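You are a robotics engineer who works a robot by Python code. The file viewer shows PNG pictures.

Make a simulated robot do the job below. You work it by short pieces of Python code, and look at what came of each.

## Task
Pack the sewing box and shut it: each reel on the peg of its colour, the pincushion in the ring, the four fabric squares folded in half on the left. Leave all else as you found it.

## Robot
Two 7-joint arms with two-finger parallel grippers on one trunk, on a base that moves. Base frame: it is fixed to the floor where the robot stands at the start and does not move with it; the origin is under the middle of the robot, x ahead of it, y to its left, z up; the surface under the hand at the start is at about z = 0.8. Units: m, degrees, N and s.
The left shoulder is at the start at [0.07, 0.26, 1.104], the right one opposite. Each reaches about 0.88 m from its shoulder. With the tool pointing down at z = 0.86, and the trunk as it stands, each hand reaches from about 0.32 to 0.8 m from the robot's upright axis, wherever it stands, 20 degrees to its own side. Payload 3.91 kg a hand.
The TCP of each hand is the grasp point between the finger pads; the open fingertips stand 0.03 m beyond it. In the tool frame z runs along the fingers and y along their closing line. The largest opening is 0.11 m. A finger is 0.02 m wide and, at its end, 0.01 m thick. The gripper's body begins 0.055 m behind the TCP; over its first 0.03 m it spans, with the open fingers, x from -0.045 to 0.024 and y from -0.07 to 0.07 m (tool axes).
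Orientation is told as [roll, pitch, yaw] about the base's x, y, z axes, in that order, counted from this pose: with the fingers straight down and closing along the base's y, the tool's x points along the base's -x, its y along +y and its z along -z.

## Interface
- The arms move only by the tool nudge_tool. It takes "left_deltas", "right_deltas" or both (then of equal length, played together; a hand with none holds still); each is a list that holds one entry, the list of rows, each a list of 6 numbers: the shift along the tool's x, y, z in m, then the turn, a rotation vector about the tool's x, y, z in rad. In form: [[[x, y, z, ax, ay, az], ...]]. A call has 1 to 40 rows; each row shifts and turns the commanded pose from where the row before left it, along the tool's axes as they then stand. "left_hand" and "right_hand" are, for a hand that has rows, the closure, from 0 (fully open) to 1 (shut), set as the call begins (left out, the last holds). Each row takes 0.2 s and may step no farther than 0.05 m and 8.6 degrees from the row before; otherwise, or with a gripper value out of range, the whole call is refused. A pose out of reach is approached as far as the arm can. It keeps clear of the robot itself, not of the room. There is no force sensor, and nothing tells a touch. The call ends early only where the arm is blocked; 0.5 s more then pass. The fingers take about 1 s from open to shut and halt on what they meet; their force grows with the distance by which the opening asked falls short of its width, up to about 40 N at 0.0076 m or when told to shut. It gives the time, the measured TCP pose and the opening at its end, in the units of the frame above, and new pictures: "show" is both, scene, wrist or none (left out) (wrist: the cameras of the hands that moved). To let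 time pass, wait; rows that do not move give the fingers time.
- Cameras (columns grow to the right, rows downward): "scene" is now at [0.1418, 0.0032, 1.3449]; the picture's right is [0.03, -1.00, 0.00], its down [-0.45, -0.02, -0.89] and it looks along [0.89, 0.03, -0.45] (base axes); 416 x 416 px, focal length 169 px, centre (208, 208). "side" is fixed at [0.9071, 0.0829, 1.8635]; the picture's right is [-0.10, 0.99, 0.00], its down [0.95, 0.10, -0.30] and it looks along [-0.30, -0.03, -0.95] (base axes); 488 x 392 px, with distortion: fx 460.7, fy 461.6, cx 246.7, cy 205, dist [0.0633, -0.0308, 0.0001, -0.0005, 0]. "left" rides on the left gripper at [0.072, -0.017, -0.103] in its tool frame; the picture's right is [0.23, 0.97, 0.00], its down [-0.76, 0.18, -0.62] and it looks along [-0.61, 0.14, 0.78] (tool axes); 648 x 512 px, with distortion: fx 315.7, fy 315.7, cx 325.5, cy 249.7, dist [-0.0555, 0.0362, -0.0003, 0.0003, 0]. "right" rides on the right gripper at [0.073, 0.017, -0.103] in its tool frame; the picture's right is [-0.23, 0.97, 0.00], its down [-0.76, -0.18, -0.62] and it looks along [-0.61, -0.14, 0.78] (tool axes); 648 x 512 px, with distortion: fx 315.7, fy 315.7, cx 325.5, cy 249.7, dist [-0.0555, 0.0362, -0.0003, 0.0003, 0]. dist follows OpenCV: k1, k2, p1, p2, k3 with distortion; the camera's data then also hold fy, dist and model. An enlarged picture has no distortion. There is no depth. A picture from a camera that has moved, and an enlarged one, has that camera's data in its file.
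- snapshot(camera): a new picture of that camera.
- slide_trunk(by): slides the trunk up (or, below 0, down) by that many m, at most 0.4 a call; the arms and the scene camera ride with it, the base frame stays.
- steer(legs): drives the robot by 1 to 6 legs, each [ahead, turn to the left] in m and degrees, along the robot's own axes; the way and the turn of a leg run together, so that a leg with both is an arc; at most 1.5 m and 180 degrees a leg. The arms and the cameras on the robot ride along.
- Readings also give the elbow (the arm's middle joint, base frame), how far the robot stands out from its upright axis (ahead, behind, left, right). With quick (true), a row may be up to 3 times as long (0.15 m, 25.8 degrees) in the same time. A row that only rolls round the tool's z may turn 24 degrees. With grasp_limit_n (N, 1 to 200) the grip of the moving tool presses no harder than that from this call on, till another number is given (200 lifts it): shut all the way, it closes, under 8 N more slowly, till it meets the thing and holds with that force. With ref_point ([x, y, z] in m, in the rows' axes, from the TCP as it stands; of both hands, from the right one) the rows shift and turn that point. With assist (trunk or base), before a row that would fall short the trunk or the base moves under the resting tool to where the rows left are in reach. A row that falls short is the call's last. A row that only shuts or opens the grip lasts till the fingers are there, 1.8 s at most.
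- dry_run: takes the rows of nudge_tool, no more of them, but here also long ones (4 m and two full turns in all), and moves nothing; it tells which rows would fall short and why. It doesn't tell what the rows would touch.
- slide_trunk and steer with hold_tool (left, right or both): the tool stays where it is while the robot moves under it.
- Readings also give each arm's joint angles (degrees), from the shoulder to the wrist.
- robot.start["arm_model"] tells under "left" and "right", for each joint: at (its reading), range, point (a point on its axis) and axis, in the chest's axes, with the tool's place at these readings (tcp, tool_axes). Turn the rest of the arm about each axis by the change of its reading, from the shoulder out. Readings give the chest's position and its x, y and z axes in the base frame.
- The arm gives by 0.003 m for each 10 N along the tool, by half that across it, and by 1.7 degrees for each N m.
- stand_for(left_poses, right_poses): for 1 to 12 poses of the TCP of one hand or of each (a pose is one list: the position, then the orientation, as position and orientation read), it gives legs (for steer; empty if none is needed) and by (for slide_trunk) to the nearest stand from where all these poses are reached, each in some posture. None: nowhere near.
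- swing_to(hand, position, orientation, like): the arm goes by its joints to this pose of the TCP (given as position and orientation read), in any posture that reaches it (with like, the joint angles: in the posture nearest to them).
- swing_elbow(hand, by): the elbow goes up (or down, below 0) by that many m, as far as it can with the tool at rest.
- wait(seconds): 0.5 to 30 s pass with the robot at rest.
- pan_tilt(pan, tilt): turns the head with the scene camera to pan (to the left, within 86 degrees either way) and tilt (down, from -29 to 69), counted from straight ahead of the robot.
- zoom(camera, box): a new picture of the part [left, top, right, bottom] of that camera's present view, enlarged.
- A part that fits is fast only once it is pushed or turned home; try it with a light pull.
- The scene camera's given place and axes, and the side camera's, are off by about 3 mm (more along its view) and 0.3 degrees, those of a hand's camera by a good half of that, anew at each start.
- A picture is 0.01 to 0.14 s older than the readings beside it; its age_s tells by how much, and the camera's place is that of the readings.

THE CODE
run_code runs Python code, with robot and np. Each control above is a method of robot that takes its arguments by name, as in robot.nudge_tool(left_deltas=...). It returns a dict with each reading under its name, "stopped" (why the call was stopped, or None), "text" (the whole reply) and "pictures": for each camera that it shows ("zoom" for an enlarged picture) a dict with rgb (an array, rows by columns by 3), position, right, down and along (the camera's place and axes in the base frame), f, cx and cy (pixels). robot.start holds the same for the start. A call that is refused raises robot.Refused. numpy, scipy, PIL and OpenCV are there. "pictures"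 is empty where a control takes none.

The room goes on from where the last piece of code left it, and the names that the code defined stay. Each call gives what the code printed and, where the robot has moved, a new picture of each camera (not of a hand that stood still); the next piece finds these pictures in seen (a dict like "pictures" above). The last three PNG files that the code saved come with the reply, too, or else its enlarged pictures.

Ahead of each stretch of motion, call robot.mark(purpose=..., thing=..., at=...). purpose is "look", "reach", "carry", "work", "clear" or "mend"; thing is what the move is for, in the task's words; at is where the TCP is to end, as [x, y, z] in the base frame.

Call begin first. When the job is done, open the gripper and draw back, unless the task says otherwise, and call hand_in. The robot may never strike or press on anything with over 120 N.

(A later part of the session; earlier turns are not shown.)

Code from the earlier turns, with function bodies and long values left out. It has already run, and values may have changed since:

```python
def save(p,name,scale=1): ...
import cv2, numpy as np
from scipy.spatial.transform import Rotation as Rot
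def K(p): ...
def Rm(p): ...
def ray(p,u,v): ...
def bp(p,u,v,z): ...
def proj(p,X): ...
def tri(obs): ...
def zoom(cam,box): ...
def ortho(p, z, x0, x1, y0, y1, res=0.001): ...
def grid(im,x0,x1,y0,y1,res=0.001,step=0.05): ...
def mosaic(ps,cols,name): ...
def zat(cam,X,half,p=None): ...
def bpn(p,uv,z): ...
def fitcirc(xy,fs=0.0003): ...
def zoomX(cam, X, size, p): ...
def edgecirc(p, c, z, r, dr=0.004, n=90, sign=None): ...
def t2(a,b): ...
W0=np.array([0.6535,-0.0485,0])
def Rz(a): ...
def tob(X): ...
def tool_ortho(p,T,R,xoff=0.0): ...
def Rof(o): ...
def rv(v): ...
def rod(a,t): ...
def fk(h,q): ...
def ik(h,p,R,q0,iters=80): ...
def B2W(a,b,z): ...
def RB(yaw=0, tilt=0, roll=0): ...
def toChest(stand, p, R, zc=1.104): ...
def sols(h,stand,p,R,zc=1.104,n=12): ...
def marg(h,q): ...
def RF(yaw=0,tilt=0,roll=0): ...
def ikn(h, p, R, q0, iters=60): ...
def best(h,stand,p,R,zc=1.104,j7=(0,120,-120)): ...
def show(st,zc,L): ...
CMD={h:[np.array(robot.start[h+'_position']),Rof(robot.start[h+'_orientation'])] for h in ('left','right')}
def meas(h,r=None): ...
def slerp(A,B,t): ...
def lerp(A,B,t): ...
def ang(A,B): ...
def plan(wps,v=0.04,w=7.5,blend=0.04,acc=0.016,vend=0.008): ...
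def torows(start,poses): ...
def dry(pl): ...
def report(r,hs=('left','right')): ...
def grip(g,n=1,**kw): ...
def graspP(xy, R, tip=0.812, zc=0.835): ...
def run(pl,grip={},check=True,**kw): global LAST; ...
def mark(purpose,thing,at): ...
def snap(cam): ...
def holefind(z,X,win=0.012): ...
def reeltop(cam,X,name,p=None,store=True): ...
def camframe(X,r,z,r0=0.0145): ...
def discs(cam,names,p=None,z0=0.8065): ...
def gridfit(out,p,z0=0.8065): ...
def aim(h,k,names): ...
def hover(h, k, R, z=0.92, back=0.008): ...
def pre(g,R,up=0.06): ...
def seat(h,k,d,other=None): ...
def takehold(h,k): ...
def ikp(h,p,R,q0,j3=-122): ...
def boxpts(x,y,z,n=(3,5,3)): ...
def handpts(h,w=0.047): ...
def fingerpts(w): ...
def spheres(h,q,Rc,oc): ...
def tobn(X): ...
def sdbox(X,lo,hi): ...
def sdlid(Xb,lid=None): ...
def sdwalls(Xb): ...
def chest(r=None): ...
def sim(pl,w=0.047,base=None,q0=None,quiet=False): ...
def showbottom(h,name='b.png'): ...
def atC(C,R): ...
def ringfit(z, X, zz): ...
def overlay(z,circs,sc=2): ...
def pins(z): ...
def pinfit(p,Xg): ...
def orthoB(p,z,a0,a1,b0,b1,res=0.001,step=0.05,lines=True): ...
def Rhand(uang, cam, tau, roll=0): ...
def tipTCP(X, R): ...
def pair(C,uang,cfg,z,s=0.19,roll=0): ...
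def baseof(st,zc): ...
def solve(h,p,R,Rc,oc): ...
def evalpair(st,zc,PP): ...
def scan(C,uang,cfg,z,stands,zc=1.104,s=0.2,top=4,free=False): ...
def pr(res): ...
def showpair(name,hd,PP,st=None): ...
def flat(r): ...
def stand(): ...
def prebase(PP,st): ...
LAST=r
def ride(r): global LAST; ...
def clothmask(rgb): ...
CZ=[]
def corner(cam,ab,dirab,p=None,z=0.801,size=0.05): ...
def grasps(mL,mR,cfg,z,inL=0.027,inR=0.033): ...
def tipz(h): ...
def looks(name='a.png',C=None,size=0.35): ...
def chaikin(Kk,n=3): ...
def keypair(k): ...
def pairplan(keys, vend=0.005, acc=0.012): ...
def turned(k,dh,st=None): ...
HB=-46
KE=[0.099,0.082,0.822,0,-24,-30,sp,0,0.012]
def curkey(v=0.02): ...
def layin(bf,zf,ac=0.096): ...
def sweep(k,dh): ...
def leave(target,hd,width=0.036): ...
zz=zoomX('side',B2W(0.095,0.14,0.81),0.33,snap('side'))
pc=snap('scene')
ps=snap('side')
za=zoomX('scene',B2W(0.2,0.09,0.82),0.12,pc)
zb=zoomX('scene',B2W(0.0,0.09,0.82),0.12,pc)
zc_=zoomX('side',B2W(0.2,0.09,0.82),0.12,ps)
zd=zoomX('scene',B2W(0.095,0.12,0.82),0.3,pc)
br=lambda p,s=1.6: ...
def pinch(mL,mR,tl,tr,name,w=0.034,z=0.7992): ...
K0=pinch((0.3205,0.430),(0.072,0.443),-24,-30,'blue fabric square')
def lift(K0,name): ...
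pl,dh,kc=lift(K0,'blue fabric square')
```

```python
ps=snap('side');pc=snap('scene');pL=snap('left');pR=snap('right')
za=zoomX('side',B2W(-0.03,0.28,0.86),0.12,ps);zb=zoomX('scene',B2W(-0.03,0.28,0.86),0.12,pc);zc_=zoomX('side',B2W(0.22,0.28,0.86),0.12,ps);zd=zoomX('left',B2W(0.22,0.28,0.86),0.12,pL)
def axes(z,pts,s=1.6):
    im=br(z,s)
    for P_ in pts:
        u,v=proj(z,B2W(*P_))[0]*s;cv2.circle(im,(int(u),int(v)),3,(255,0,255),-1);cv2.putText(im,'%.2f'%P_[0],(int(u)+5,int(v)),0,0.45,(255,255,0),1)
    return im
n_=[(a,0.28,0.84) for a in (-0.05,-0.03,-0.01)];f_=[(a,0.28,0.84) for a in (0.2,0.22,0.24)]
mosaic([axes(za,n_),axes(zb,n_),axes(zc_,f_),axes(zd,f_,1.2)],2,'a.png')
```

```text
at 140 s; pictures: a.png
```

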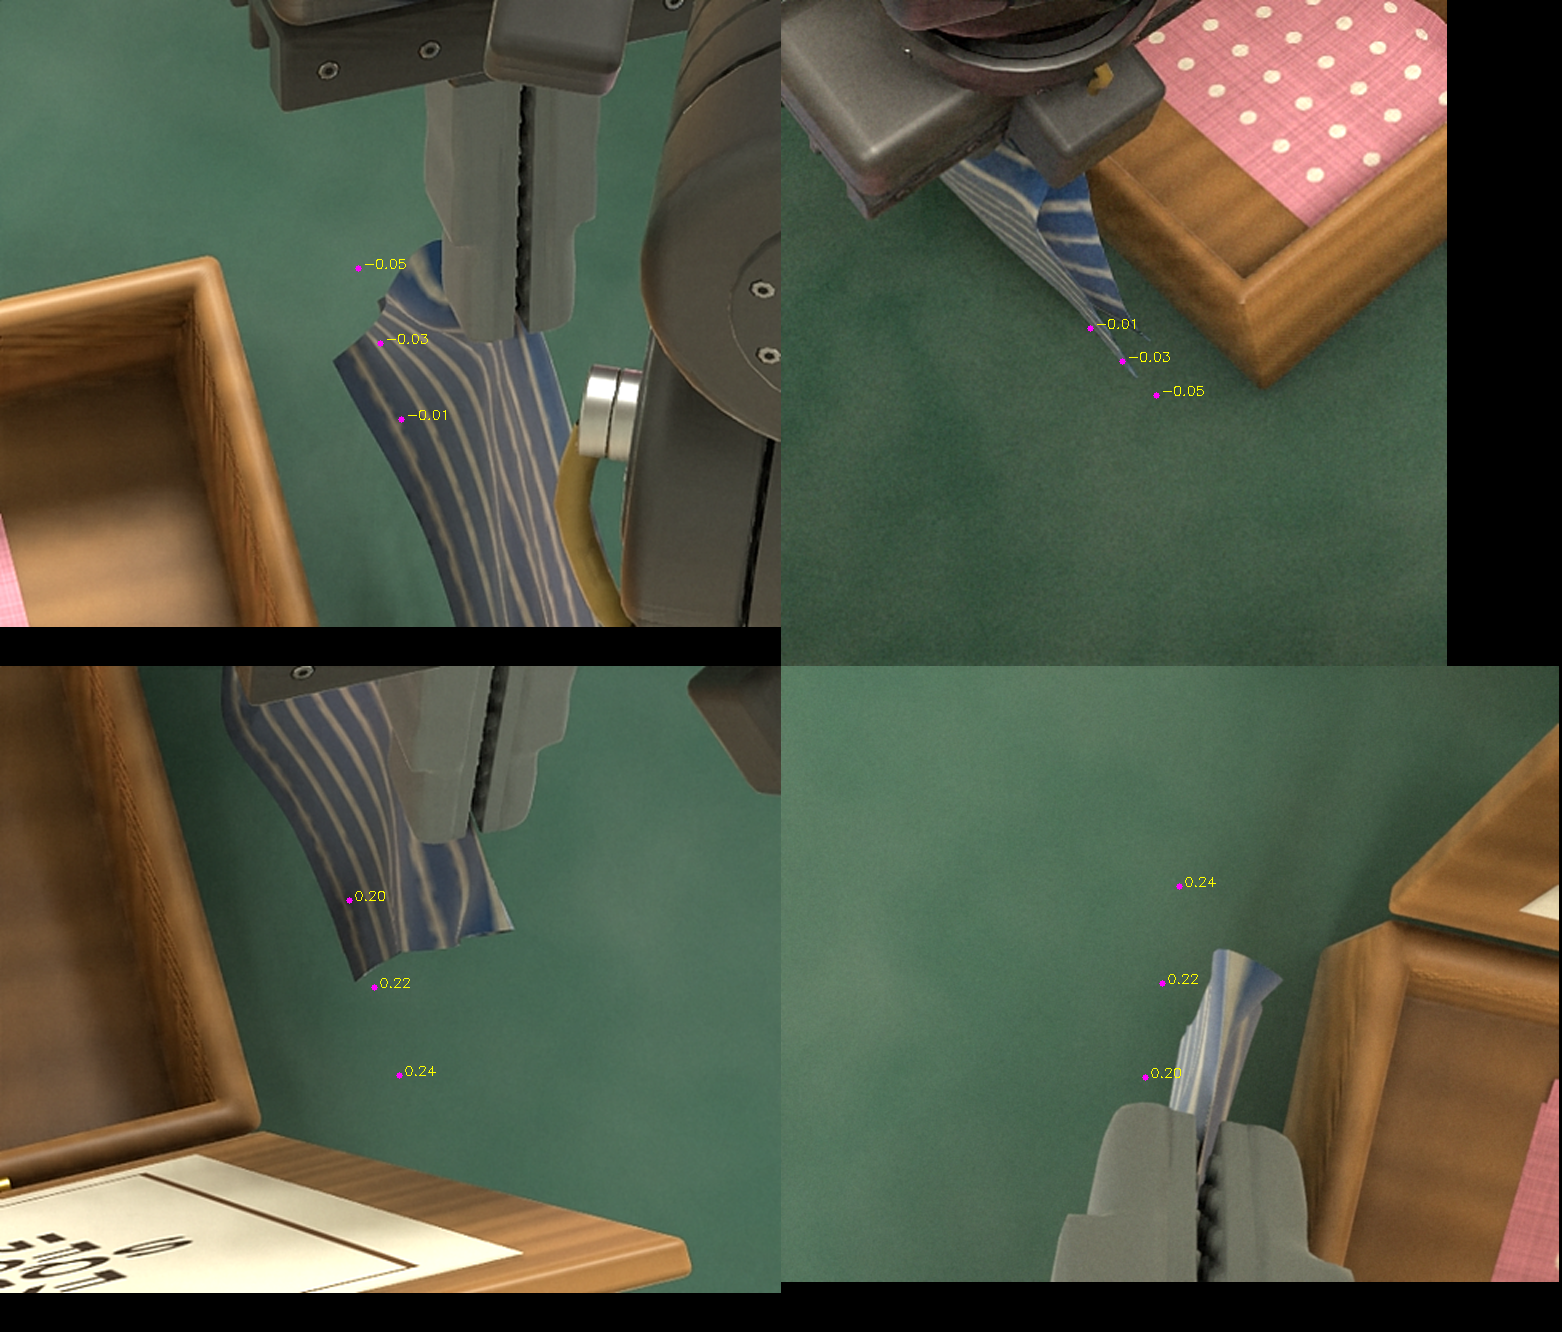

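```python
def layin(bf,zf,ac=0.096):
    k=curkey(0.025);s=k[6]
    keys=[k,[ac,0.225,0.92,0,-24,-30,s,0,0.025],[ac,0.17,0.885,0,-24,-30,s,0,0.02],[ac,0.128,0.848,0,-24,-30,s,0,0.014],[ac,bf+0.015,zf+0.007,0,-24,-30,s,0,0.011],[ac,bf,zf,0,-24,-30,s,0,0.008]]
    pl=pairplan(keys,vend=0.004);s2,q2=sim(pl,w=0.002)
    assert s2['left lid'][0]>0.015 and s2['right finger-wall'][0]>0.005 and s2['right body-wall'][0]>0.012
    return pl
pl=layin(0.096,0.8165,0.098);dry(pl)
run(pl)
looks(C=B2W(0.095,0.14,0.82),size=0.35)
```

```text
14 rows {'left lid': (0.023, 13), 'left body-wall': (0.054, 13), 'left finger-wall': (0.034, 10), 'left body z': (0.88, 13), 'left margin': (6.304, 0), 'right lid': (0.227, 13), 'right body-wall': (0.024, 13), 'right finger-wall': (0.014, 13), 'right body z': (0.873, 13), 'right margin': (6.505, 0), 'arms': (0.023, 13)} {'left': array([  93.,   -1., -122.,   45.,  -71.,    0.,    6.]), 'right': array([  99.,    3., -122.,   91.,  -36.,  -11.,  -49.])}
dry {'left': 14, 'right': 14} every row is in reach
left box [0.1801 0.0949 0.8481] err mm [ 0.3 -1.   0.1] deg 0.60 w 0.0016 q [95.6, -2.0, -129.8, 48.8, -66.4, 5.8, 11.0] elb [0.03 0.31 1.17]
right box [-0.0123  0.0937  0.8483] err mm [-0.1 -2.4  0.8] deg 0.53 w 0.0016 q [95.2, 5.0, -114.1, 90.4, -43.2, -13.8, -53.1] elb [-0.32 -0.02  1.17]
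t 143.4 base [0.0804, 0.2734, -27.6] chest z 1.1523 stopped None
at 144 s; pictures: scene, right, left, side, a.png
```

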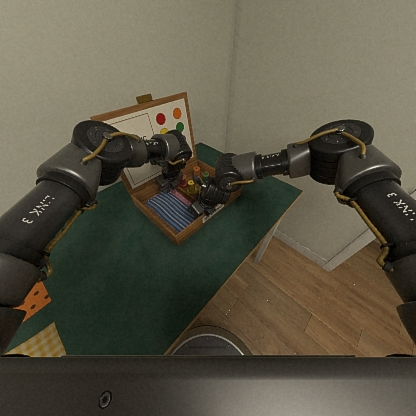

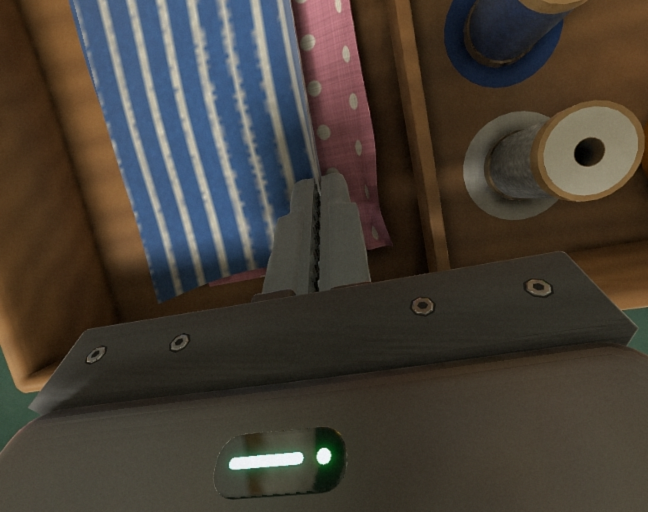

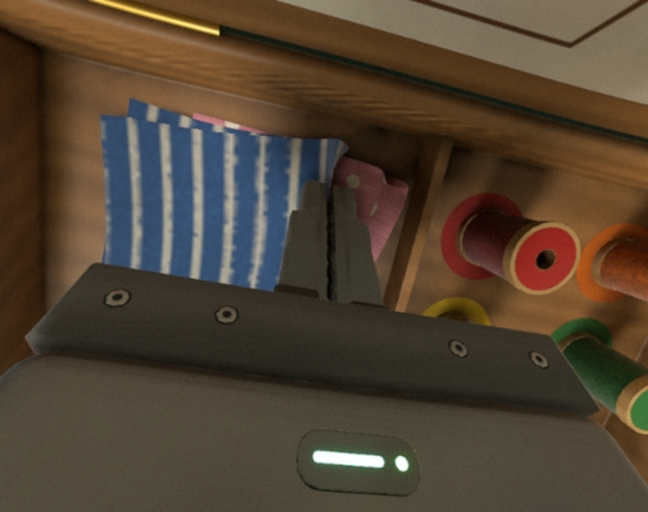

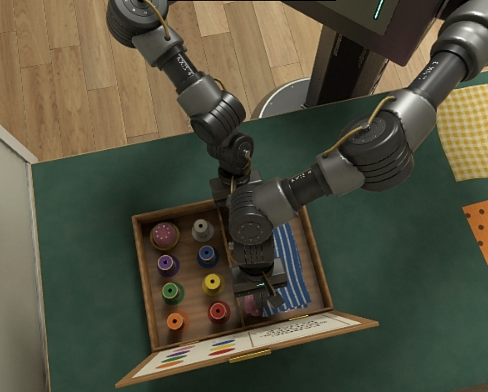

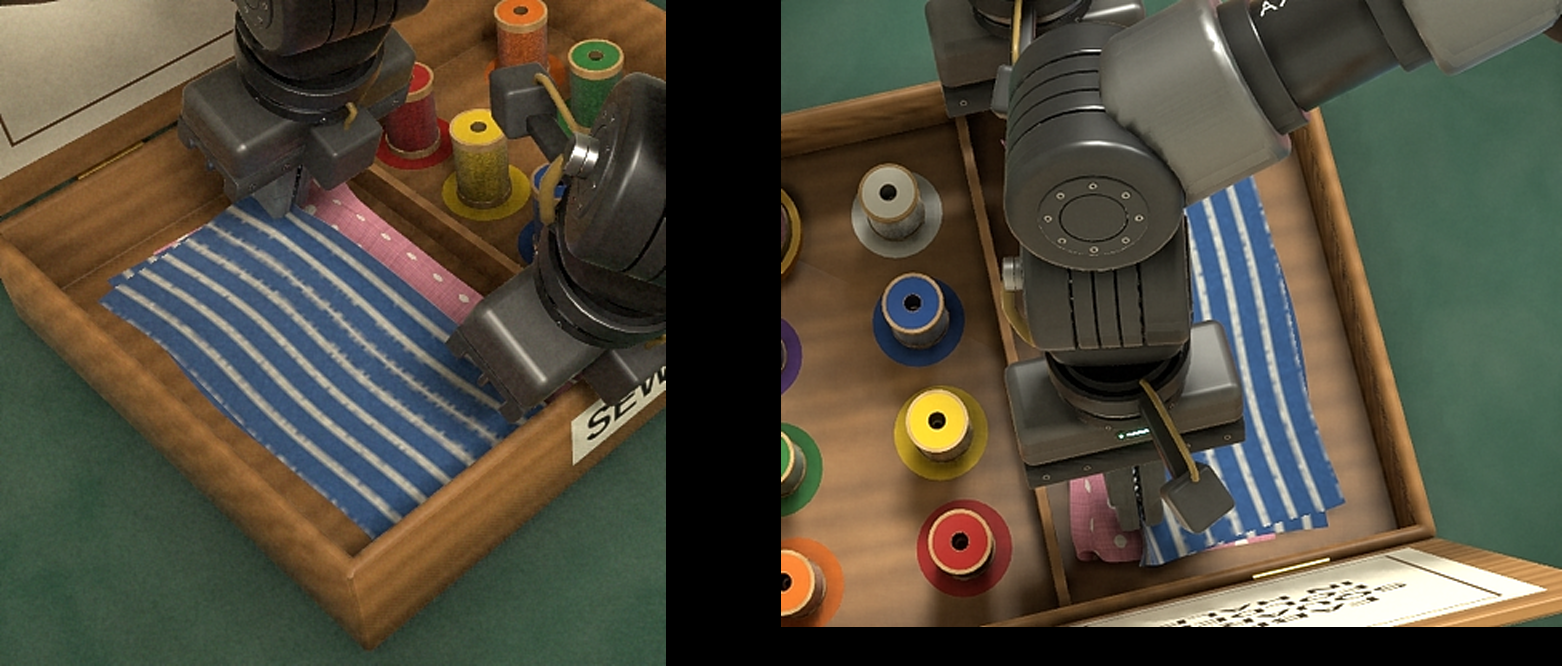

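```python
mark('clear','blue fabric square',CMD['right'][0]+[0,0,0.1])
grip({'left':0.022,'right':0.022})
st=stand()
for hd in (5,10,15):
    for cf in ((1,-10,1,-25),(1,-14,1,-26)):
        for z in (0.8,0.95): showpair('orange %s %.2f'%(cf[1],z),hd,pair((0.19,0.745),93,cf,z,0.189),st[:2])
def leave(target,hd,stroke=0.014):
    dh=hd-stand()[2];k=curkey(0.008);kr=turned(target,-dh)
    s1=list(k);s1[1]-=stroke;s1[2]+=0.002;s1[8]=0.008
    s2_=list(s1);s2_[2]+=0.025;s2_[8]=0.02
    up=list(s1);up[2]=0.915;up[0]-=0.008;up[8]=0.03
    pl=pairplan([k,s1,s2_,up,kr]);s2,q2=sim(pl,w=0.022);m=sweep(kr,dh);print(np.array(kr))
    assert s2['left lid'][0]>0.015 and m>0.025 and s2['right finger-wall'][0]>0.002
    return pl,dh
pl,dh=leave([0.11,0.71,0.915,85,-14,-26,0.189,0,0.035],9);dry(pl)
```

```text
left box [0.1802 0.0947 0.848 ] err mm [ 0.4 -1.2  0. ] deg 0.60 w 0.0216 q [95.6, -2.0, -129.8, 48.8, -66.4, 5.7, 11.0] elb [0.03 0.31 1.17]
right box [-0.0114  0.0943  0.8488] err mm [ 0.6 -1.6  1.3] deg 0.53 w 0.0216 q [95.3, 4.8, -114.0, 90.2, -43.3, -13.7, -53.1] elb [-0.32 -0.02  1.18]
t 145.4 base [0.0804, 0.2734, -27.6] chest z 1.1523 stopped None
orange -10 0.80 5 {'ql': [95, 15, -122, 54, -73, 13, 39], 'ml': 11.0, 'qr': [89, -14, -122, 38, -43, 35, -108], 'mr': 9.0, 'arms': 0.063, 'lid': 0.238, 'wall': 0.229, 'score': 0.022}
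orange -10 0.95 5 {'ql': [110, 14, -123, 56, -84, 23, 35], 'ml': 0.0, 'qr': [107, -11, -122, 48, -43, 44, -98], 'mr': 12.0, 'arms': 0.054, 'lid': 0.251, 'wall': 0.301, 'score': 0.0}
orange -14 0.80 5 {'ql': [94, 13, -122, 53, -76, 11, 39], 'ml': 8.0, 'qr': [90, -13, -122, 40, -41, 35, -107], 'mr': 10.0, 'arms': 0.052, 'lid': 0.232, 'wall': 0.227, 'score': 0.02}
orange -14 0.95 5 {'ql': [111, 12, -127, 56, -84, 23, 36], 'ml': 0.0, 'qr': [107, -10, -122, 50, -41, 43, -97], 'mr': 13.0, 'arms': 0.041, 'lid': 0.247, 'wall': 0.301, 'score': 0.0}
orange -10 0.80 10 {'ql': [92, 4, -122, 39, -76, 17, 30], 'ml': 8.0, 'qr': [92, -4, -122, 53, -39, 28, -101], 'mr': 19.0, 'arms': 0.059, 'lid': 0.199, 'wall': 0.237, 'score': 0.02}
orange -10 0.95 10 {'ql': [108, 3, -128, 42, -84, 30, 27], 'ml': 0.0, 'qr': [109, -2, -122, 60, -41, 38, -93], 'mr': 21.0, 'arms': 0.041, 'lid': 0.225, 'wall': 0.302, 'score': 0.0}
orange -14 0.80 10 {'ql': [91, 1, -122, 36, -78, 14, 29], 'ml': 6.0, 'qr': [92, -3, -122, 54, -37, 28, -101], 'mr': 20.0, 'arms': 0.047, 'lid': 0.195, 'wall': 0.235, 'score': 0.015}
orange -14 0.95 10 {'ql': [108, 0, -131, 42, -84, 30, 29], 'ml': 0.0, 'qr': [109, -1, -122, 61, -39, 37, -93], 'mr': 22.0, 'arms': 0.028, 'lid': 0.222, 'wall': 0.302, 'score': 0.0}
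orange -10 0.80 15 {'ql': [89, -11, -145, 22, -69, 40, 29], 'ml': 2.0, 'qr': [94, 5, -122, 63, -37, 23, -98], 'mr': 25.0, 'arms': 0.032, 'lid': 0.17, 'wall': 0.243, 'score': 0.005}
orange -10 0.95 15 None
orange -14 0.80 15 None
orange -14 0.95 15 None
12 rows {'left lid': (0.024, 0), 'left body-wall': (0.055, 0), 'left finger-wall': (0.013, 1), 'left body z': (0.881, 0), 'left margin': (4.622, 7), 'right lid': (0.227, 0), 'right body-wall': (0.026, 0), 'right finger-wall': (0.013, 1), 'right body z': (0.874, 0), 'right margin': (24.719, 7), 'arms': (0.015, 4)} {'left': array([ 111.,   13., -122.,   82.,  -78.,   16.,   50.]), 'right': array([ 113.,    7., -122.,   94.,  -33.,   14.,  -71.])}
sweep lid [0.071, 0.055, 0.065, 0.108, 0.13, 0.142, 0.171, 0.211, 0.218]
[  0.0558   0.1584   0.915   29.4845 -14.     -26.       0.189    0.       0.035 ]
dry {'left': 12, 'right': 12} every row is in reach
at 145 s; pictures: scene, right, left, side
```

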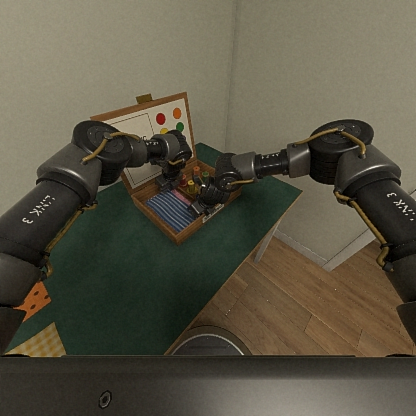

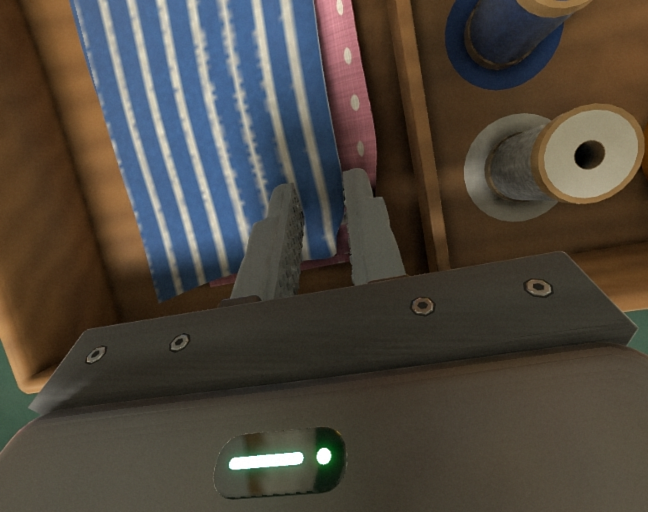

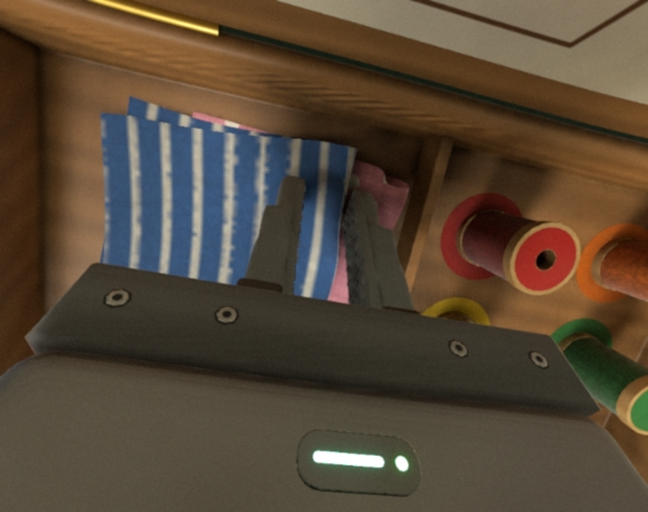

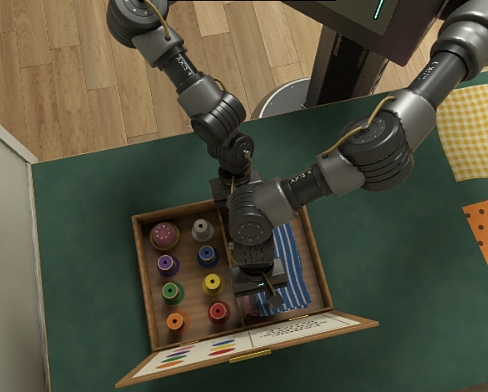

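```python
pl,dh=leave([0.13,0.72,0.91,88,-10,-25,0.189,0,0.035],6,stroke=0.002)
run(pl)
mark('reach','orange fabric square',B2W(0.19,0.64,0.83))
ride(robot.steer(legs=[[0,float(dh)]]))
CZ.clear();pL=snap('left');pR=snap('right')
BO=(0.0,0.36,0.58,0.92)
mosaic([orthoB(pL,0.801,*BO,res=0.0005,step=0.02),orthoB(pR,0.801,*BO,res=0.0005,step=0.02)],2,'b.png')
zz=zoomX('side',B2W(0.095,0.14,0.81),0.33,snap('side'));save(orthoB(zz,0.812,-0.07,0.26,0.02,0.26,res=0.0004,step=0.02),'c.png')
```

```text
12 rows {'left lid': (0.025, 0), 'left body-wall': (0.062, 0), 'left finger-wall': (0.024, 0), 'left body z': (0.888, 0), 'left margin': (4.977, 7), 'right lid': (0.2, 11), 'right body-wall': (0.032, 0), 'right finger-wall': (0.016, 0), 'right body z': (0.881, 0), 'right margin': (23.02, 11), 'arms': (0.017, 3)} {'left': array([ 111.,   19., -122.,   80.,  -77.,   17.,   49.]), 'right': array([ 110.,    0., -122.,   81.,  -34.,   22.,  -79.])}
sweep lid [0.045, 0.024, 0.06, 0.105, 0.105, 0.121, 0.162, 0.204, 0.225]
[  0.0923   0.175    0.91    35.4845 -10.     -25.       0.189    0.       0.035 ]
Traceback (most recent call last):
  File "code76", line 1, in <module>
    pl,dh=leave([0.13,0.72,0.91,88,-10,-25,0.189,0,0.035],6,stroke=0.002)
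          ~~~~~^^^^^^^^^^^^^^^^^^^^^^^^^^^^^^^^^^^^^^^^^^^^^^^^^^^^^^^^^^
  File "code75", line 13, in leave
    assert s2['left lid'][0]>0.015 and m>0.025 and s2['right finger-wall'][0]>0.002
           ^^^^^^^^^^^^^^^^^^^^^^^^^^^^^^^^^^^^^^^^^^^^^^^^^^^^^^^^^^^^^^^^^^^^^^^^
AssertionError
at 145 s; pictures: none, as the robot has not moved
```

```python
pl,dh=leave([0.11,0.71,0.91,88,-10,-25,0.189,0,0.035],6,stroke=0.002)
run(pl)
mark('reach','orange fabric square',B2W(0.19,0.64,0.83))
ride(robot.steer(legs=[[0,float(dh)]]))
CZ.clear();pL=snap('left');pR=snap('right')
BO=(0.0,0.36,0.58,0.92)
mosaic([orthoB(pL,0.801,*BO,res=0.0005,step=0.02),orthoB(pR,0.801,*BO,res=0.0005,step=0.02)],2,'b.png')
zz=zoomX('side',B2W(0.095,0.14,0.81),0.33,snap('side'));save(orthoB(zz,0.812,-0.07,0.26,0.02,0.26,res=0.0004,step=0.02),'c.png')
```

```text
12 rows {'left lid': (0.025, 0), 'left body-wall': (0.062, 0), 'left finger-wall': (0.024, 0), 'left body z': (0.888, 0), 'left margin': (5.369, 6), 'right lid': (0.22, 11), 'right body-wall': (0.032, 0), 'right finger-wall': (0.016, 0), 'right body z': (0.881, 0), 'right margin': (24.725, 11), 'arms': (0.017, 3)} {'left': array([ 112.,   20., -122.,   87.,  -76.,   16.,   55.]), 'right': array([ 111.,    2., -122.,   88.,  -33.,   19.,  -77.])}
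sweep lid [0.067, 0.046, 0.079, 0.127, 0.125, 0.137, 0.17, 0.21, 0.227]
[  0.0722   0.1848   0.91    35.4845 -10.     -25.       0.189    0.       0.035 ]
left box [0.1455 0.2358 0.9409] err mm [ 0.8 -0.6 -0.4] deg 0.84 w 0.0216 q [113.0, 19.5, -124.6, 87.6, -73.5, 16.9, 54.8] elb [0.11 0.44 1.28]
right box [-0.015   0.1215  0.9421] err mm [ 0.4 -1.   0.7] deg 0.43 w 0.0216 q [105.9, 4.2, -111.6, 86.1, -45.2, 15.5, -82.8] elb [-0.33 -0.01  1.25]
t 148.3 base [0.0804, 0.2734, -27.6] chest z 1.1531 stopped None
left box [0.1116 0.8054 0.9414] err mm [1.6 0.8 0.1] deg 0.80 w 0.0216 q [112.9, 19.6, -124.5, 87.4, -73.5, 16.9, 54.6] elb [-0.07  0.89  1.28]
right box [0.1057 0.6082 0.9425] err mm [ 0.7 -0.4  1.1] deg 0.55 w 0.0216 q [105.9, 4.1, -111.5, 86.1, -45.3, 15.6, -82.6] elb [0.02 0.28 1.25]
t 151.2 base [0.0812, 0.2706, 25.2] chest z 1.1531 stopped None
stand (np.float64(-0.44090328169691556), np.float64(0.4852780606918988), np.float64(6.6325067087169085))
at 151 s; pictures: scene, right, left, side, b.png, c.png
```

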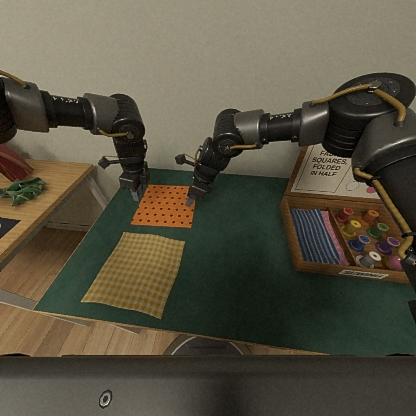

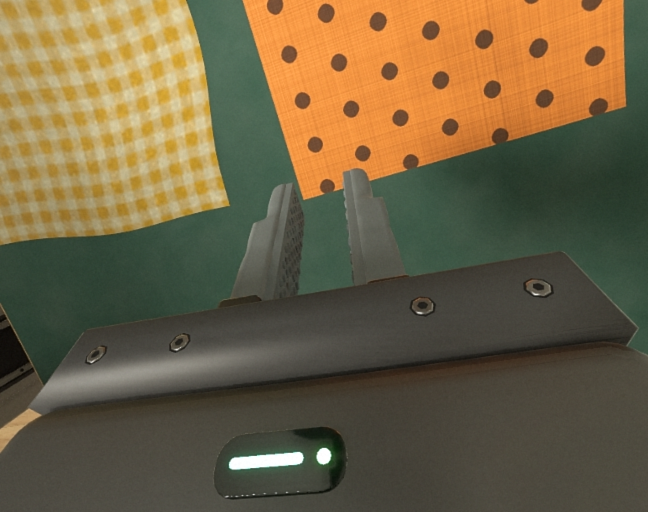

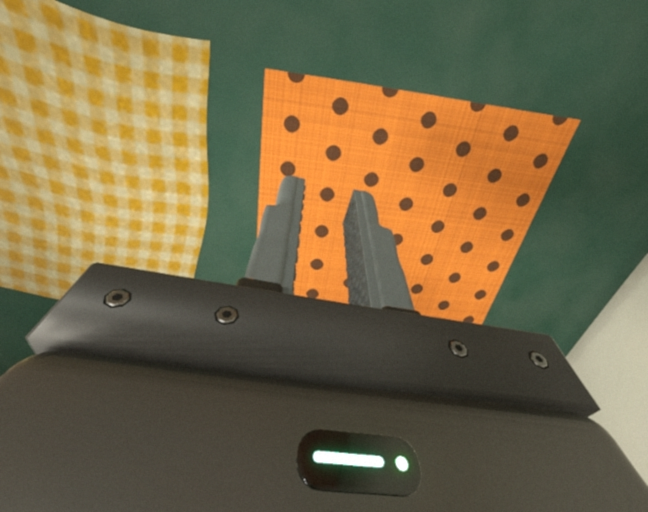

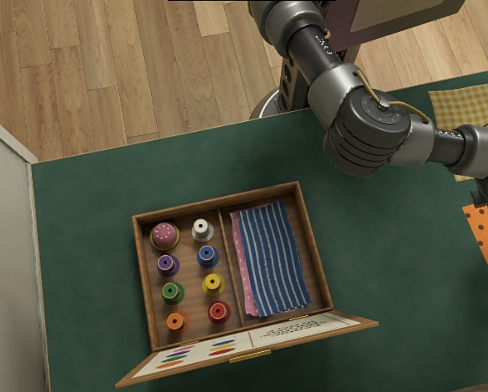

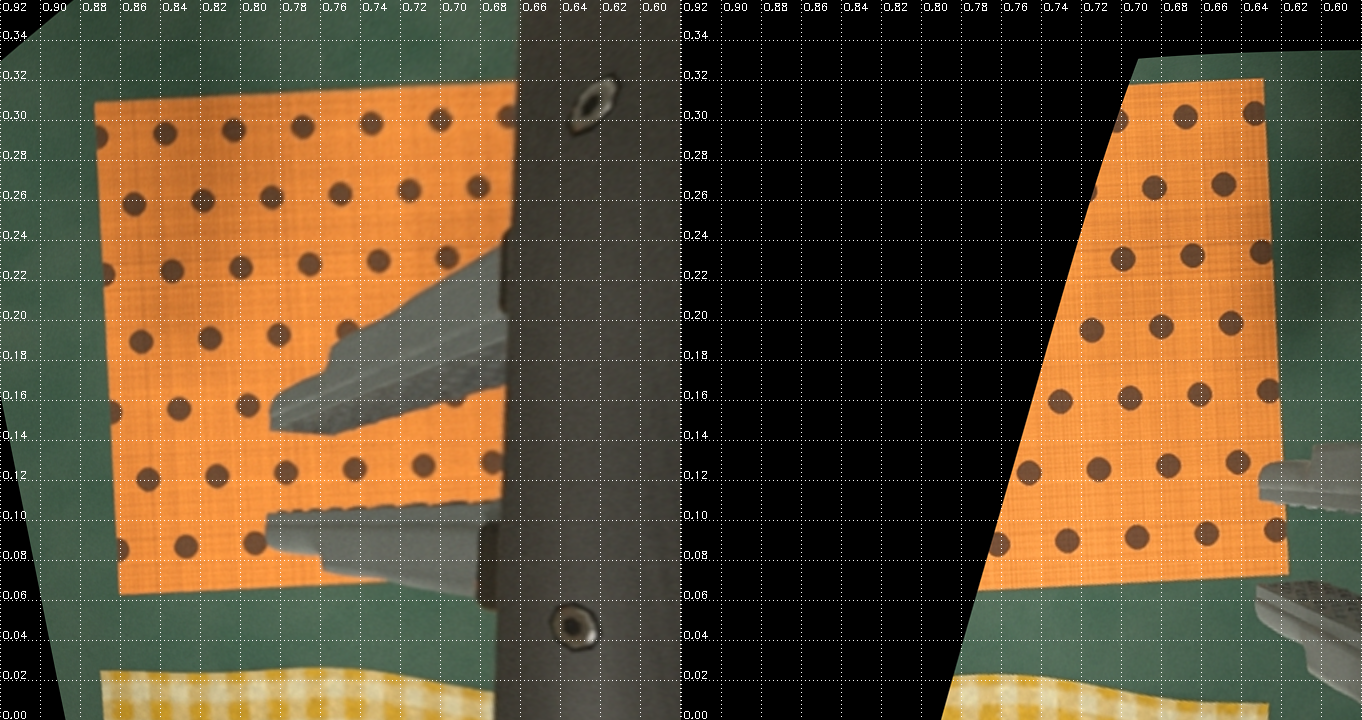

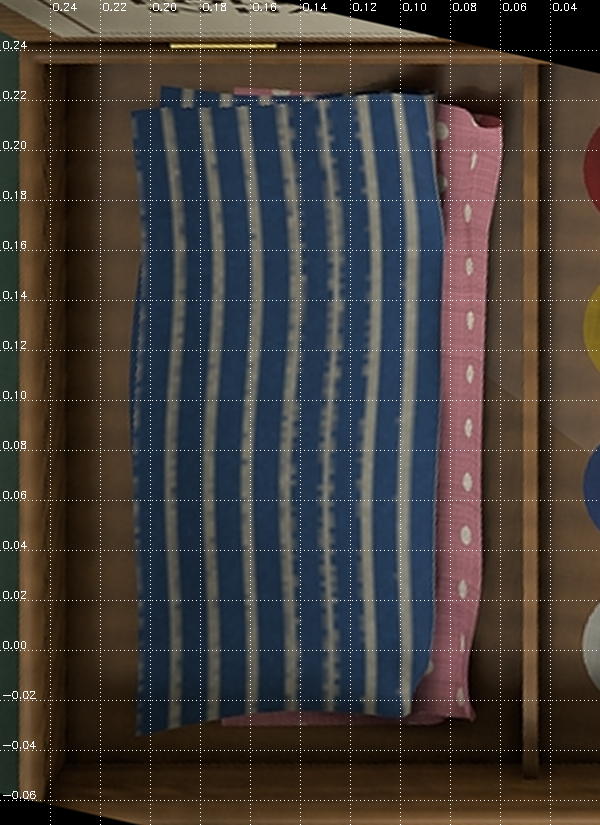

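```python
CMD['left'][0]=CMD['left'][0]+[0.0008,0,0];CMD['right'][0]=CMD['right'][0]+[0.0005,-0.0008,0.0007]
K0=pinch((0.1865,0.870),(0.198,0.621),-10,-25,'orange fabric square')
assert min(LAST['left_gripper_width'],LAST['right_gripper_width'])>0.0007
def lift(K0,name,pull=0.0):
    s=K0[6];KA=[0.097,0.285,0.95,0,-24,-30,s,0,0.03];dh=HB-stand()[2];kc=turned(KA,-dh)
    k=list(K0);k[8]=0.015
    k1=list(K0);k1[2]=0.87;k1[8]=0.025
    k2=list(np.array(K0)+(np.array(kc)-np.array(K0))*pull);k2[2]=0.955;k2[8]=0.035
    pl=pairplan([k,k1,k2,kc]);s2,q2=sim(pl,w=0.002);m=sweep(kc,dh);dry(pl);print(np.array(kc))
    assert m>0.03 and min(s2['left lid'][0],s2['right lid'][0])>0.02
    return pl,dh,kc
pl,dh,kc=lift(K0,'orange fabric square',0.15)
looks()
```

```text
10 rows {'left lid': (0.47, 9), 'left body-wall': (0.502, 9), 'left finger-wall': (0.558, 0), 'left body z': (0.877, 9), 'left margin': (7.614, 4), 'right lid': (0.21, 2), 'right body-wall': (0.232, 9), 'right finger-wall': (0.355, 0), 'right body z': (0.861, 9), 'right margin': (11.578, 9), 'arms': (0.062, 0)} {'left': array([  93.,   11., -122.,   48.,  -74.,   15.,   35.]), 'right': array([  90.,  -11., -122.,   41.,  -41.,   33., -106.])}
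left box [0.1895 0.8375 0.8315] err mm [1.6 0.2 1. ] deg 0.85 w 0.0338 q [96.5, 9.8, -132.5, 52.1, -66.3, 21.9, 40.2] elb [-0.03  0.84  1.18]
right box [0.1974 0.6405 0.8325] err mm [ 0.6 -0.7  1.9] deg 0.59 w 0.0338 q [91.2, -11.7, -125.9, 42.7, -37.6, 34.6, -101.7] elb [0.01 0.38 1.14]
t 153.6 base [0.0813, 0.2706, 25.2] chest z 1.1532 stopped None
tips 0.8002112373398471 0.801054271025639 spacing 0.18926542078675893
left box [0.1888 0.8373 0.8315] err mm [ 1.  -0.3  1. ] deg 0.70 w 0.0 q [96.5, 9.9, -132.3, 52.6, -66.4, 21.5, 40.6] elb [-0.03  0.84  1.18]
right box [0.1973 0.6404 0.8325] err mm [ 0.5 -0.8  1.9] deg 0.44 w 0.0016 q [91.1, -11.5, -125.7, 42.9, -37.4, 34.7, -101.7] elb [0.01 0.38 1.14]
t 155.2 base [0.0813, 0.2706, 25.2] chest z 1.1531 stopped None
tips 0.8002033293281845 0.8010662499844691
Traceback (most recent call last):
  File "code78", line 3, in <module>
    assert min(LAST['left_gripper_width'],LAST['right_gripper_width'])>0.0007
           ^^^^^^^^^^^^^^^^^^^^^^^^^^^^^^^^^^^^^^^^^^^^^^^^^^^^^^^^^^^^^^^^^^
AssertionError
at 155 s; pictures: scene, right, left, side
```

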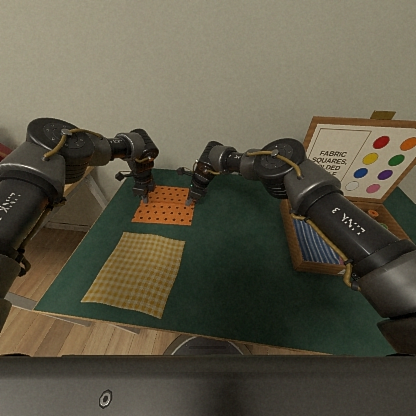

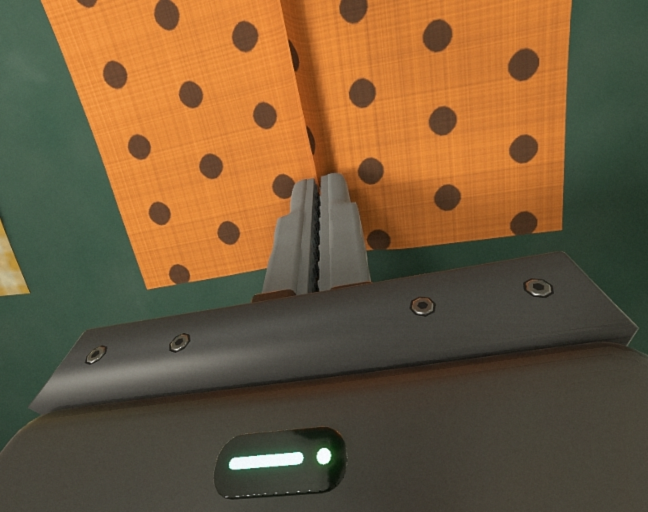

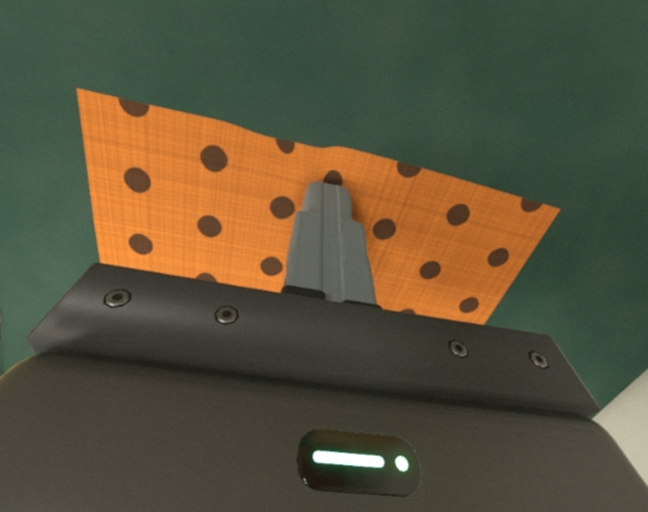

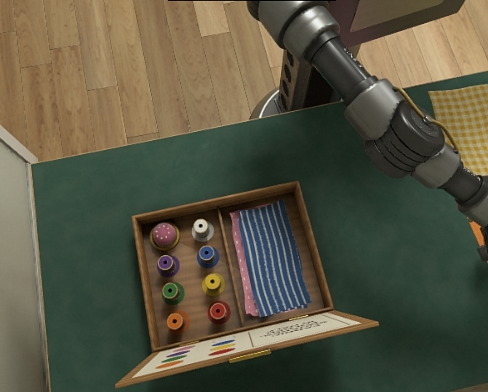

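```python
pL=snap('left');CZ.clear()
c1=tob(bp(pL,78,88,0.801));c2=tob(bp(pL,560,208,0.801));print(c1,c2,(c1+c2)/2,np.linalg.norm(c1-c2))
P,R=meas('left');print('tip',tob(P+0.03*R[:,2]),'rot err in tool',np.degrees(Rot.from_matrix(CMD['left'][1].T@R).as_rotvec()))
P,R=meas('right');print('tip',tob(P+0.03*R[:,2]),'rot err in tool',np.degrees(Rot.from_matrix(CMD['right'][1].T@R).as_rotvec()))
mosaic([zoomX('left',B2W(0.188,0.85,0.8),0.12,pL),zoomX('scene',B2W(0.19,0.75,0.8),0.3,snap('scene'))],2,'a.png')
```

```text
[0.0796 0.8629 0.801 ] [0.3075 0.8669 0.801 ] [0.1936 0.8649 0.801 ] 0.22792530047974585
tip [0.1887 0.8426 0.802 ] rot err in tool [-0.213   0.1994  0.6345]
tip [0.1967 0.6529 0.8052] rot err in tool [ 0.0553 -0.2995  0.313 ]
at 155 s; pictures: a.png
```

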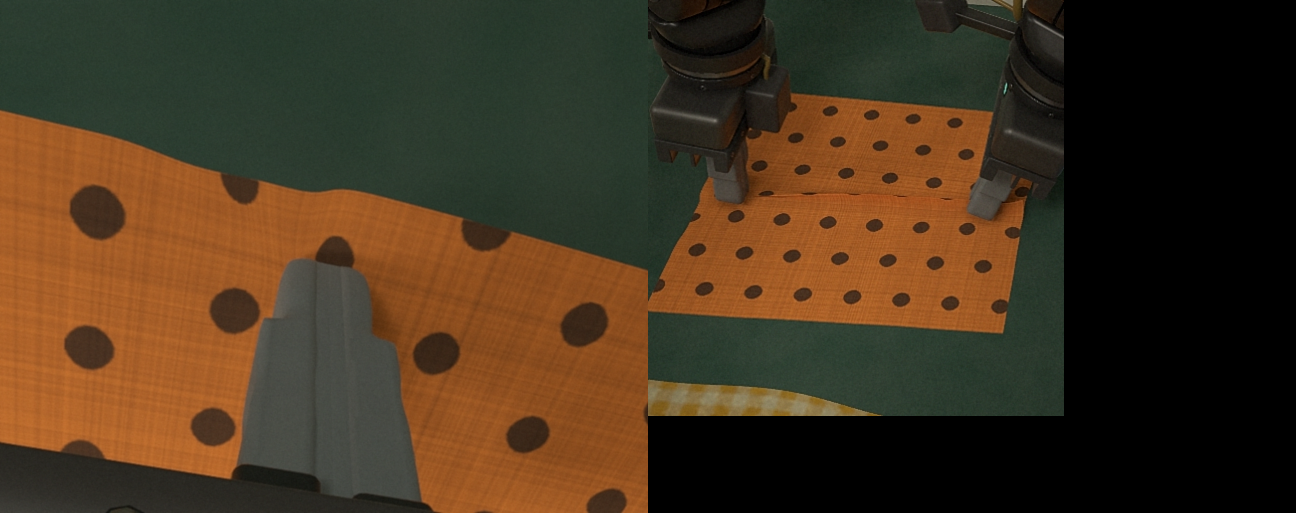

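```python
p,R=CMD['left']
mark('mend','orange fabric square',p)
run(plan({'left':[(p+[0,0,0.012],R)]},v=0.012))
print('free tip',tipz('left'))
e=p+[0,0,-0.0015]+B2W(0.0005,0,0)-W0
pl={'left':[(p+[0,0,0.012],R)]*1+plan({'left':[(e,R)]},v=0.004,vend=0.003)['left']}
run(pl,{'left':0.036});print('tip',tipz('left'))
z1=zoomX('left',B2W(0.188,0.85,0.8),0.12,snap('left'))
grip({'left':0});print('tip',tipz('left'))
mosaic([z1,zoomX('left',B2W(0.188,0.85,0.8),0.12,snap('left')),zoomX('scene',B2W(0.19,0.75,0.8),0.3,snap('scene'))],3,'a.png')
```

```text
left box [0.189  0.8373 0.8428] err mm [ 1.2 -0.2  0.3] deg 0.79 w 0.0 q [97.7, 10.2, -131.9, 53.3, -67.3, 21.8, 40.4] elb [-0.03  0.84  1.18]
t 156.0 base [0.0813, 0.2706, 25.2] chest z 1.1531 stopped None
free tip 0.8115033293281845
left box [0.1894 0.8374 0.8315] err mm [ 1.  -0.1  2.5] deg 0.70 w 0.0361 q [96.3, 9.8, -132.2, 51.8, -66.6, 21.7, 40.1] elb [-0.03  0.84  1.17]
t 157.9 base [0.0813, 0.2706, 25.2] chest z 1.1532 stopped None
tip 0.8002033293281845
left box [0.1898 0.8373 0.8315] err mm [ 1.4 -0.1  2.5] deg 0.76 w 0.0016 q [96.3, 9.9, -132.0, 52.2, -66.5, 21.3, 40.3] elb [-0.03  0.84  1.17]
t 159.7 base [0.0813, 0.2706, 25.2] chest z 1.1531 stopped None
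tip 0.800211642199627
at 160 s; pictures: scene, side, a.png
```

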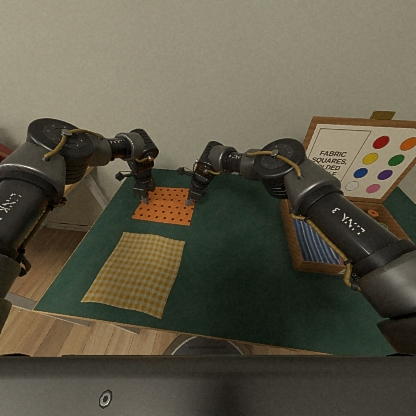

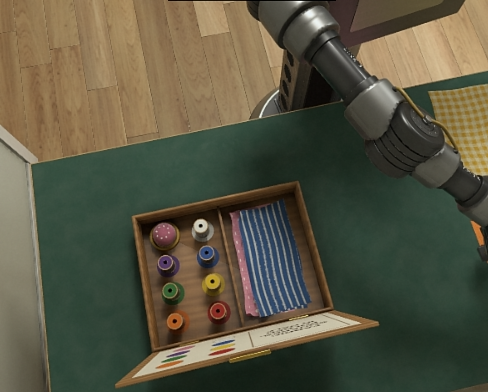

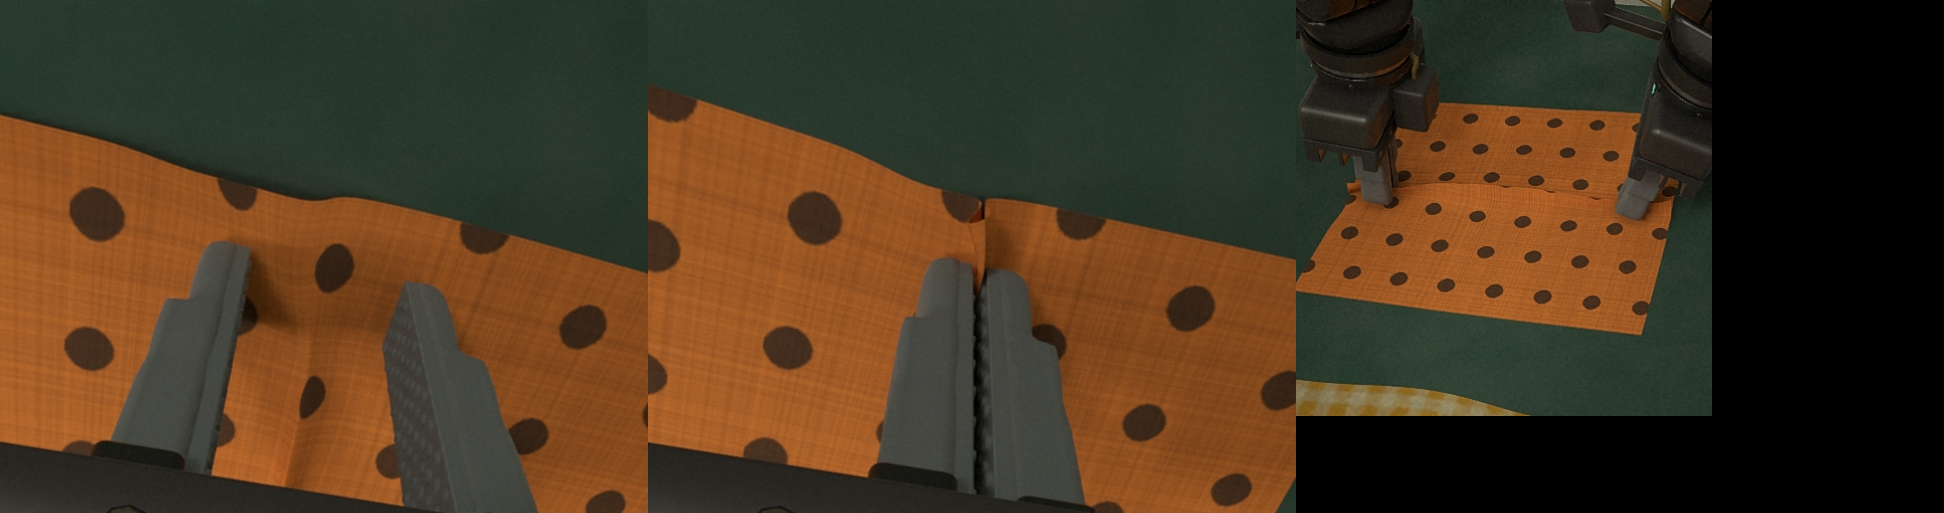

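```python
pL=snap('left');pR=snap('right')
BO=(0.04,0.34,0.58,0.9)
mosaic([orthoB(pL,0.801,*BO,res=0.0005,step=0.02),orthoB(pR,0.801,*BO,res=0.0005,step=0.02)],2,'b.png')
def lift(K0,name,pull=0.0):
    s=K0[6];KA=[0.097,0.285,0.95,0,-24,-30,s,0,0.03];dh=HB-stand()[2];kc=turned(KA,-dh)
    k=list(K0);k[8]=0.015
    k1=list(K0);k1[2]=0.87;k1[8]=0.025
    k2=list(np.array(K0)+(np.array(kc)-np.array(K0))*pull);k2[2]=0.955;k2[8]=0.035
    pl=pairplan([k,k1,k2,kc]);s2,q2=sim(pl,w=0.002);m=sweep(kc,dh);dry(pl);print(np.array(kc))
    assert m>0.03 and min(s2['left lid'][0],s2['right lid'][0])>0.02
    return pl,dh,kc
K0=curkey();K0[2]=0.80;print(np.array(K0))
pl,dh,kc=lift(K0,'orange fabric square',0.15)
```

```text
[  0.1924   0.7485   0.8     92.4931 -10.     -24.9999   0.1892   0.       0.02  ]
14 rows {'left lid': (0.469, 0), 'left body-wall': (0.506, 0), 'left finger-wall': (0.574, 0), 'left body z': (0.888, 0), 'left margin': (1.672, 6), 'right lid': (0.225, 3), 'right body-wall': (0.239, 0), 'right finger-wall': (0.365, 0), 'right body z': (0.873, 0), 'right margin': (2.281, 13), 'arms': (0.027, 13)} {'left': array([ 118.,   28., -122.,  104.,  -78.,   -2.,   27.]), 'right': array([ 131.,  -21., -122.,  103.,  -31.,   -2.,   -8.])}
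sweep lid [0.395, 0.389, 0.369, 0.325, 0.266, 0.201, 0.133, 0.081, 0.057]
dry {'left': 14, 'right': 14} every row is in reach
[  0.045    0.7918   0.95    52.5865 -24.     -30.       0.1892   0.       0.03  ]
at 160 s; pictures: scene, side, b.png
```

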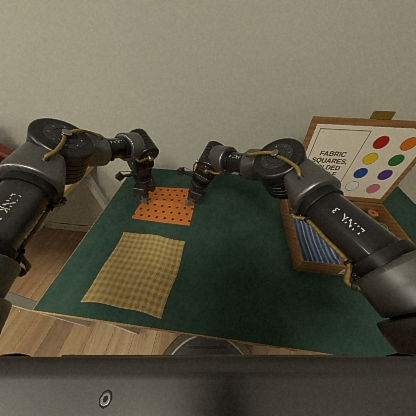

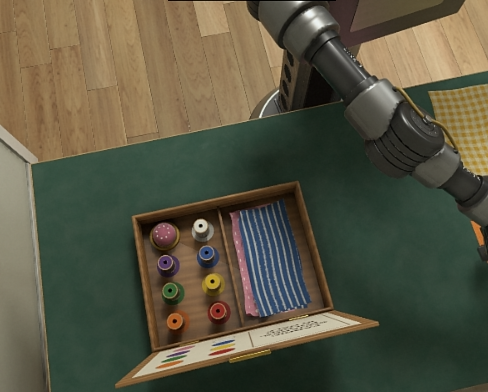

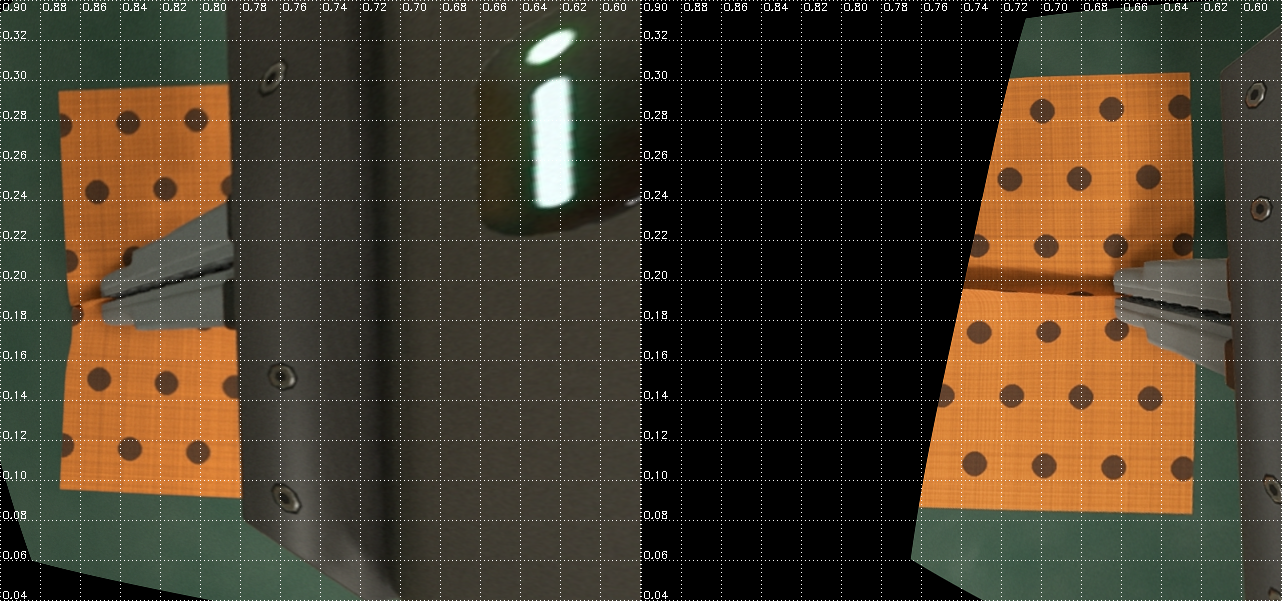

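```python
mark('work','orange fabric square',keypair(kc)['right'][0])
run(pl)
assert min(LAST['left_gripper_width'],LAST['right_gripper_width'])>0.0007
KEEP={k:snap(k) for k in ('scene','left','right')}
mark('carry','orange fabric square',keypair(KE)['right'][0])
ride(robot.steer(legs=[[0,float(dh)]]))
print(np.array(curkey()))
def ends(name='a.png'):
    k=curkey();b=k[1];ps=snap('side');pc=snap('scene');pL=snap('left')
    za=zoomX('side',B2W(-0.03,b,0.86),0.12,ps);zb=zoomX('scene',B2W(-0.03,b,0.86),0.12,pc);zc_=zoomX('side',B2W(0.22,b,0.86),0.12,ps);zd=zoomX('left',B2W(0.22,b,0.86),0.12,pL)
    n_=[(a,b,0.84) for a in (-0.05,-0.03,-0.01)];f_=[(a,b,0.84) for a in (0.2,0.22,0.24)]
    mosaic([axes(za,n_,1.3),axes(zb,n_,1.3),axes(zc_,f_,1.3),axes(zd,f_,1.0)],2,name)
ends()
```

```text
left box [0.0958 0.8581 0.9807] err mm [ 0.4  1.  -0.8] deg 0.75 w 0.0016 q [121.3, 26.6, -127.8, 105.1, -73.0, -0.3, 27.7] elb [-0.11  0.93  1.32]
right box [-0.0209  0.706   0.9805] err mm [ 0.3  1.4 -0.5] deg 0.75 w 0.0016 q [109.8, -13.7, -98.0, 99.6, -63.8, -10.9, -20.9] elb [-0.02  0.39  1.27]
t 163.5 base [0.0812, 0.2706, 25.2] chest z 1.1531 stopped None
left box [0.1859 0.2983 0.9807] err mm [ 2.   0.9 -0.8] deg 0.86 w 0.0016 q [121.2, 26.7, -127.8, 104.9, -73.1, -0.3, 27.3] elb [0.11 0.51 1.32]
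right box [-0.0063  0.2946  0.9802] err mm [ 1.7  1.1 -0.8] deg 0.74 w 0.0016 q [109.8, -13.8, -98.1, 99.5, -63.8, -10.9, -21.0] elb [-0.25  0.1   1.27]
t 166.8 base [0.0811, 0.2746, -26.2] chest z 1.1531 stopped None
stand (np.float64(-0.4409977550310354), np.float64(0.4856260187197417), np.float64(-44.82675786408925))
[  0.1013   0.2964   0.95     1.1732 -24.     -30.       0.1892   0.       0.02  ]
at 168 s; pictures: scene, right, left, side, a.png
```

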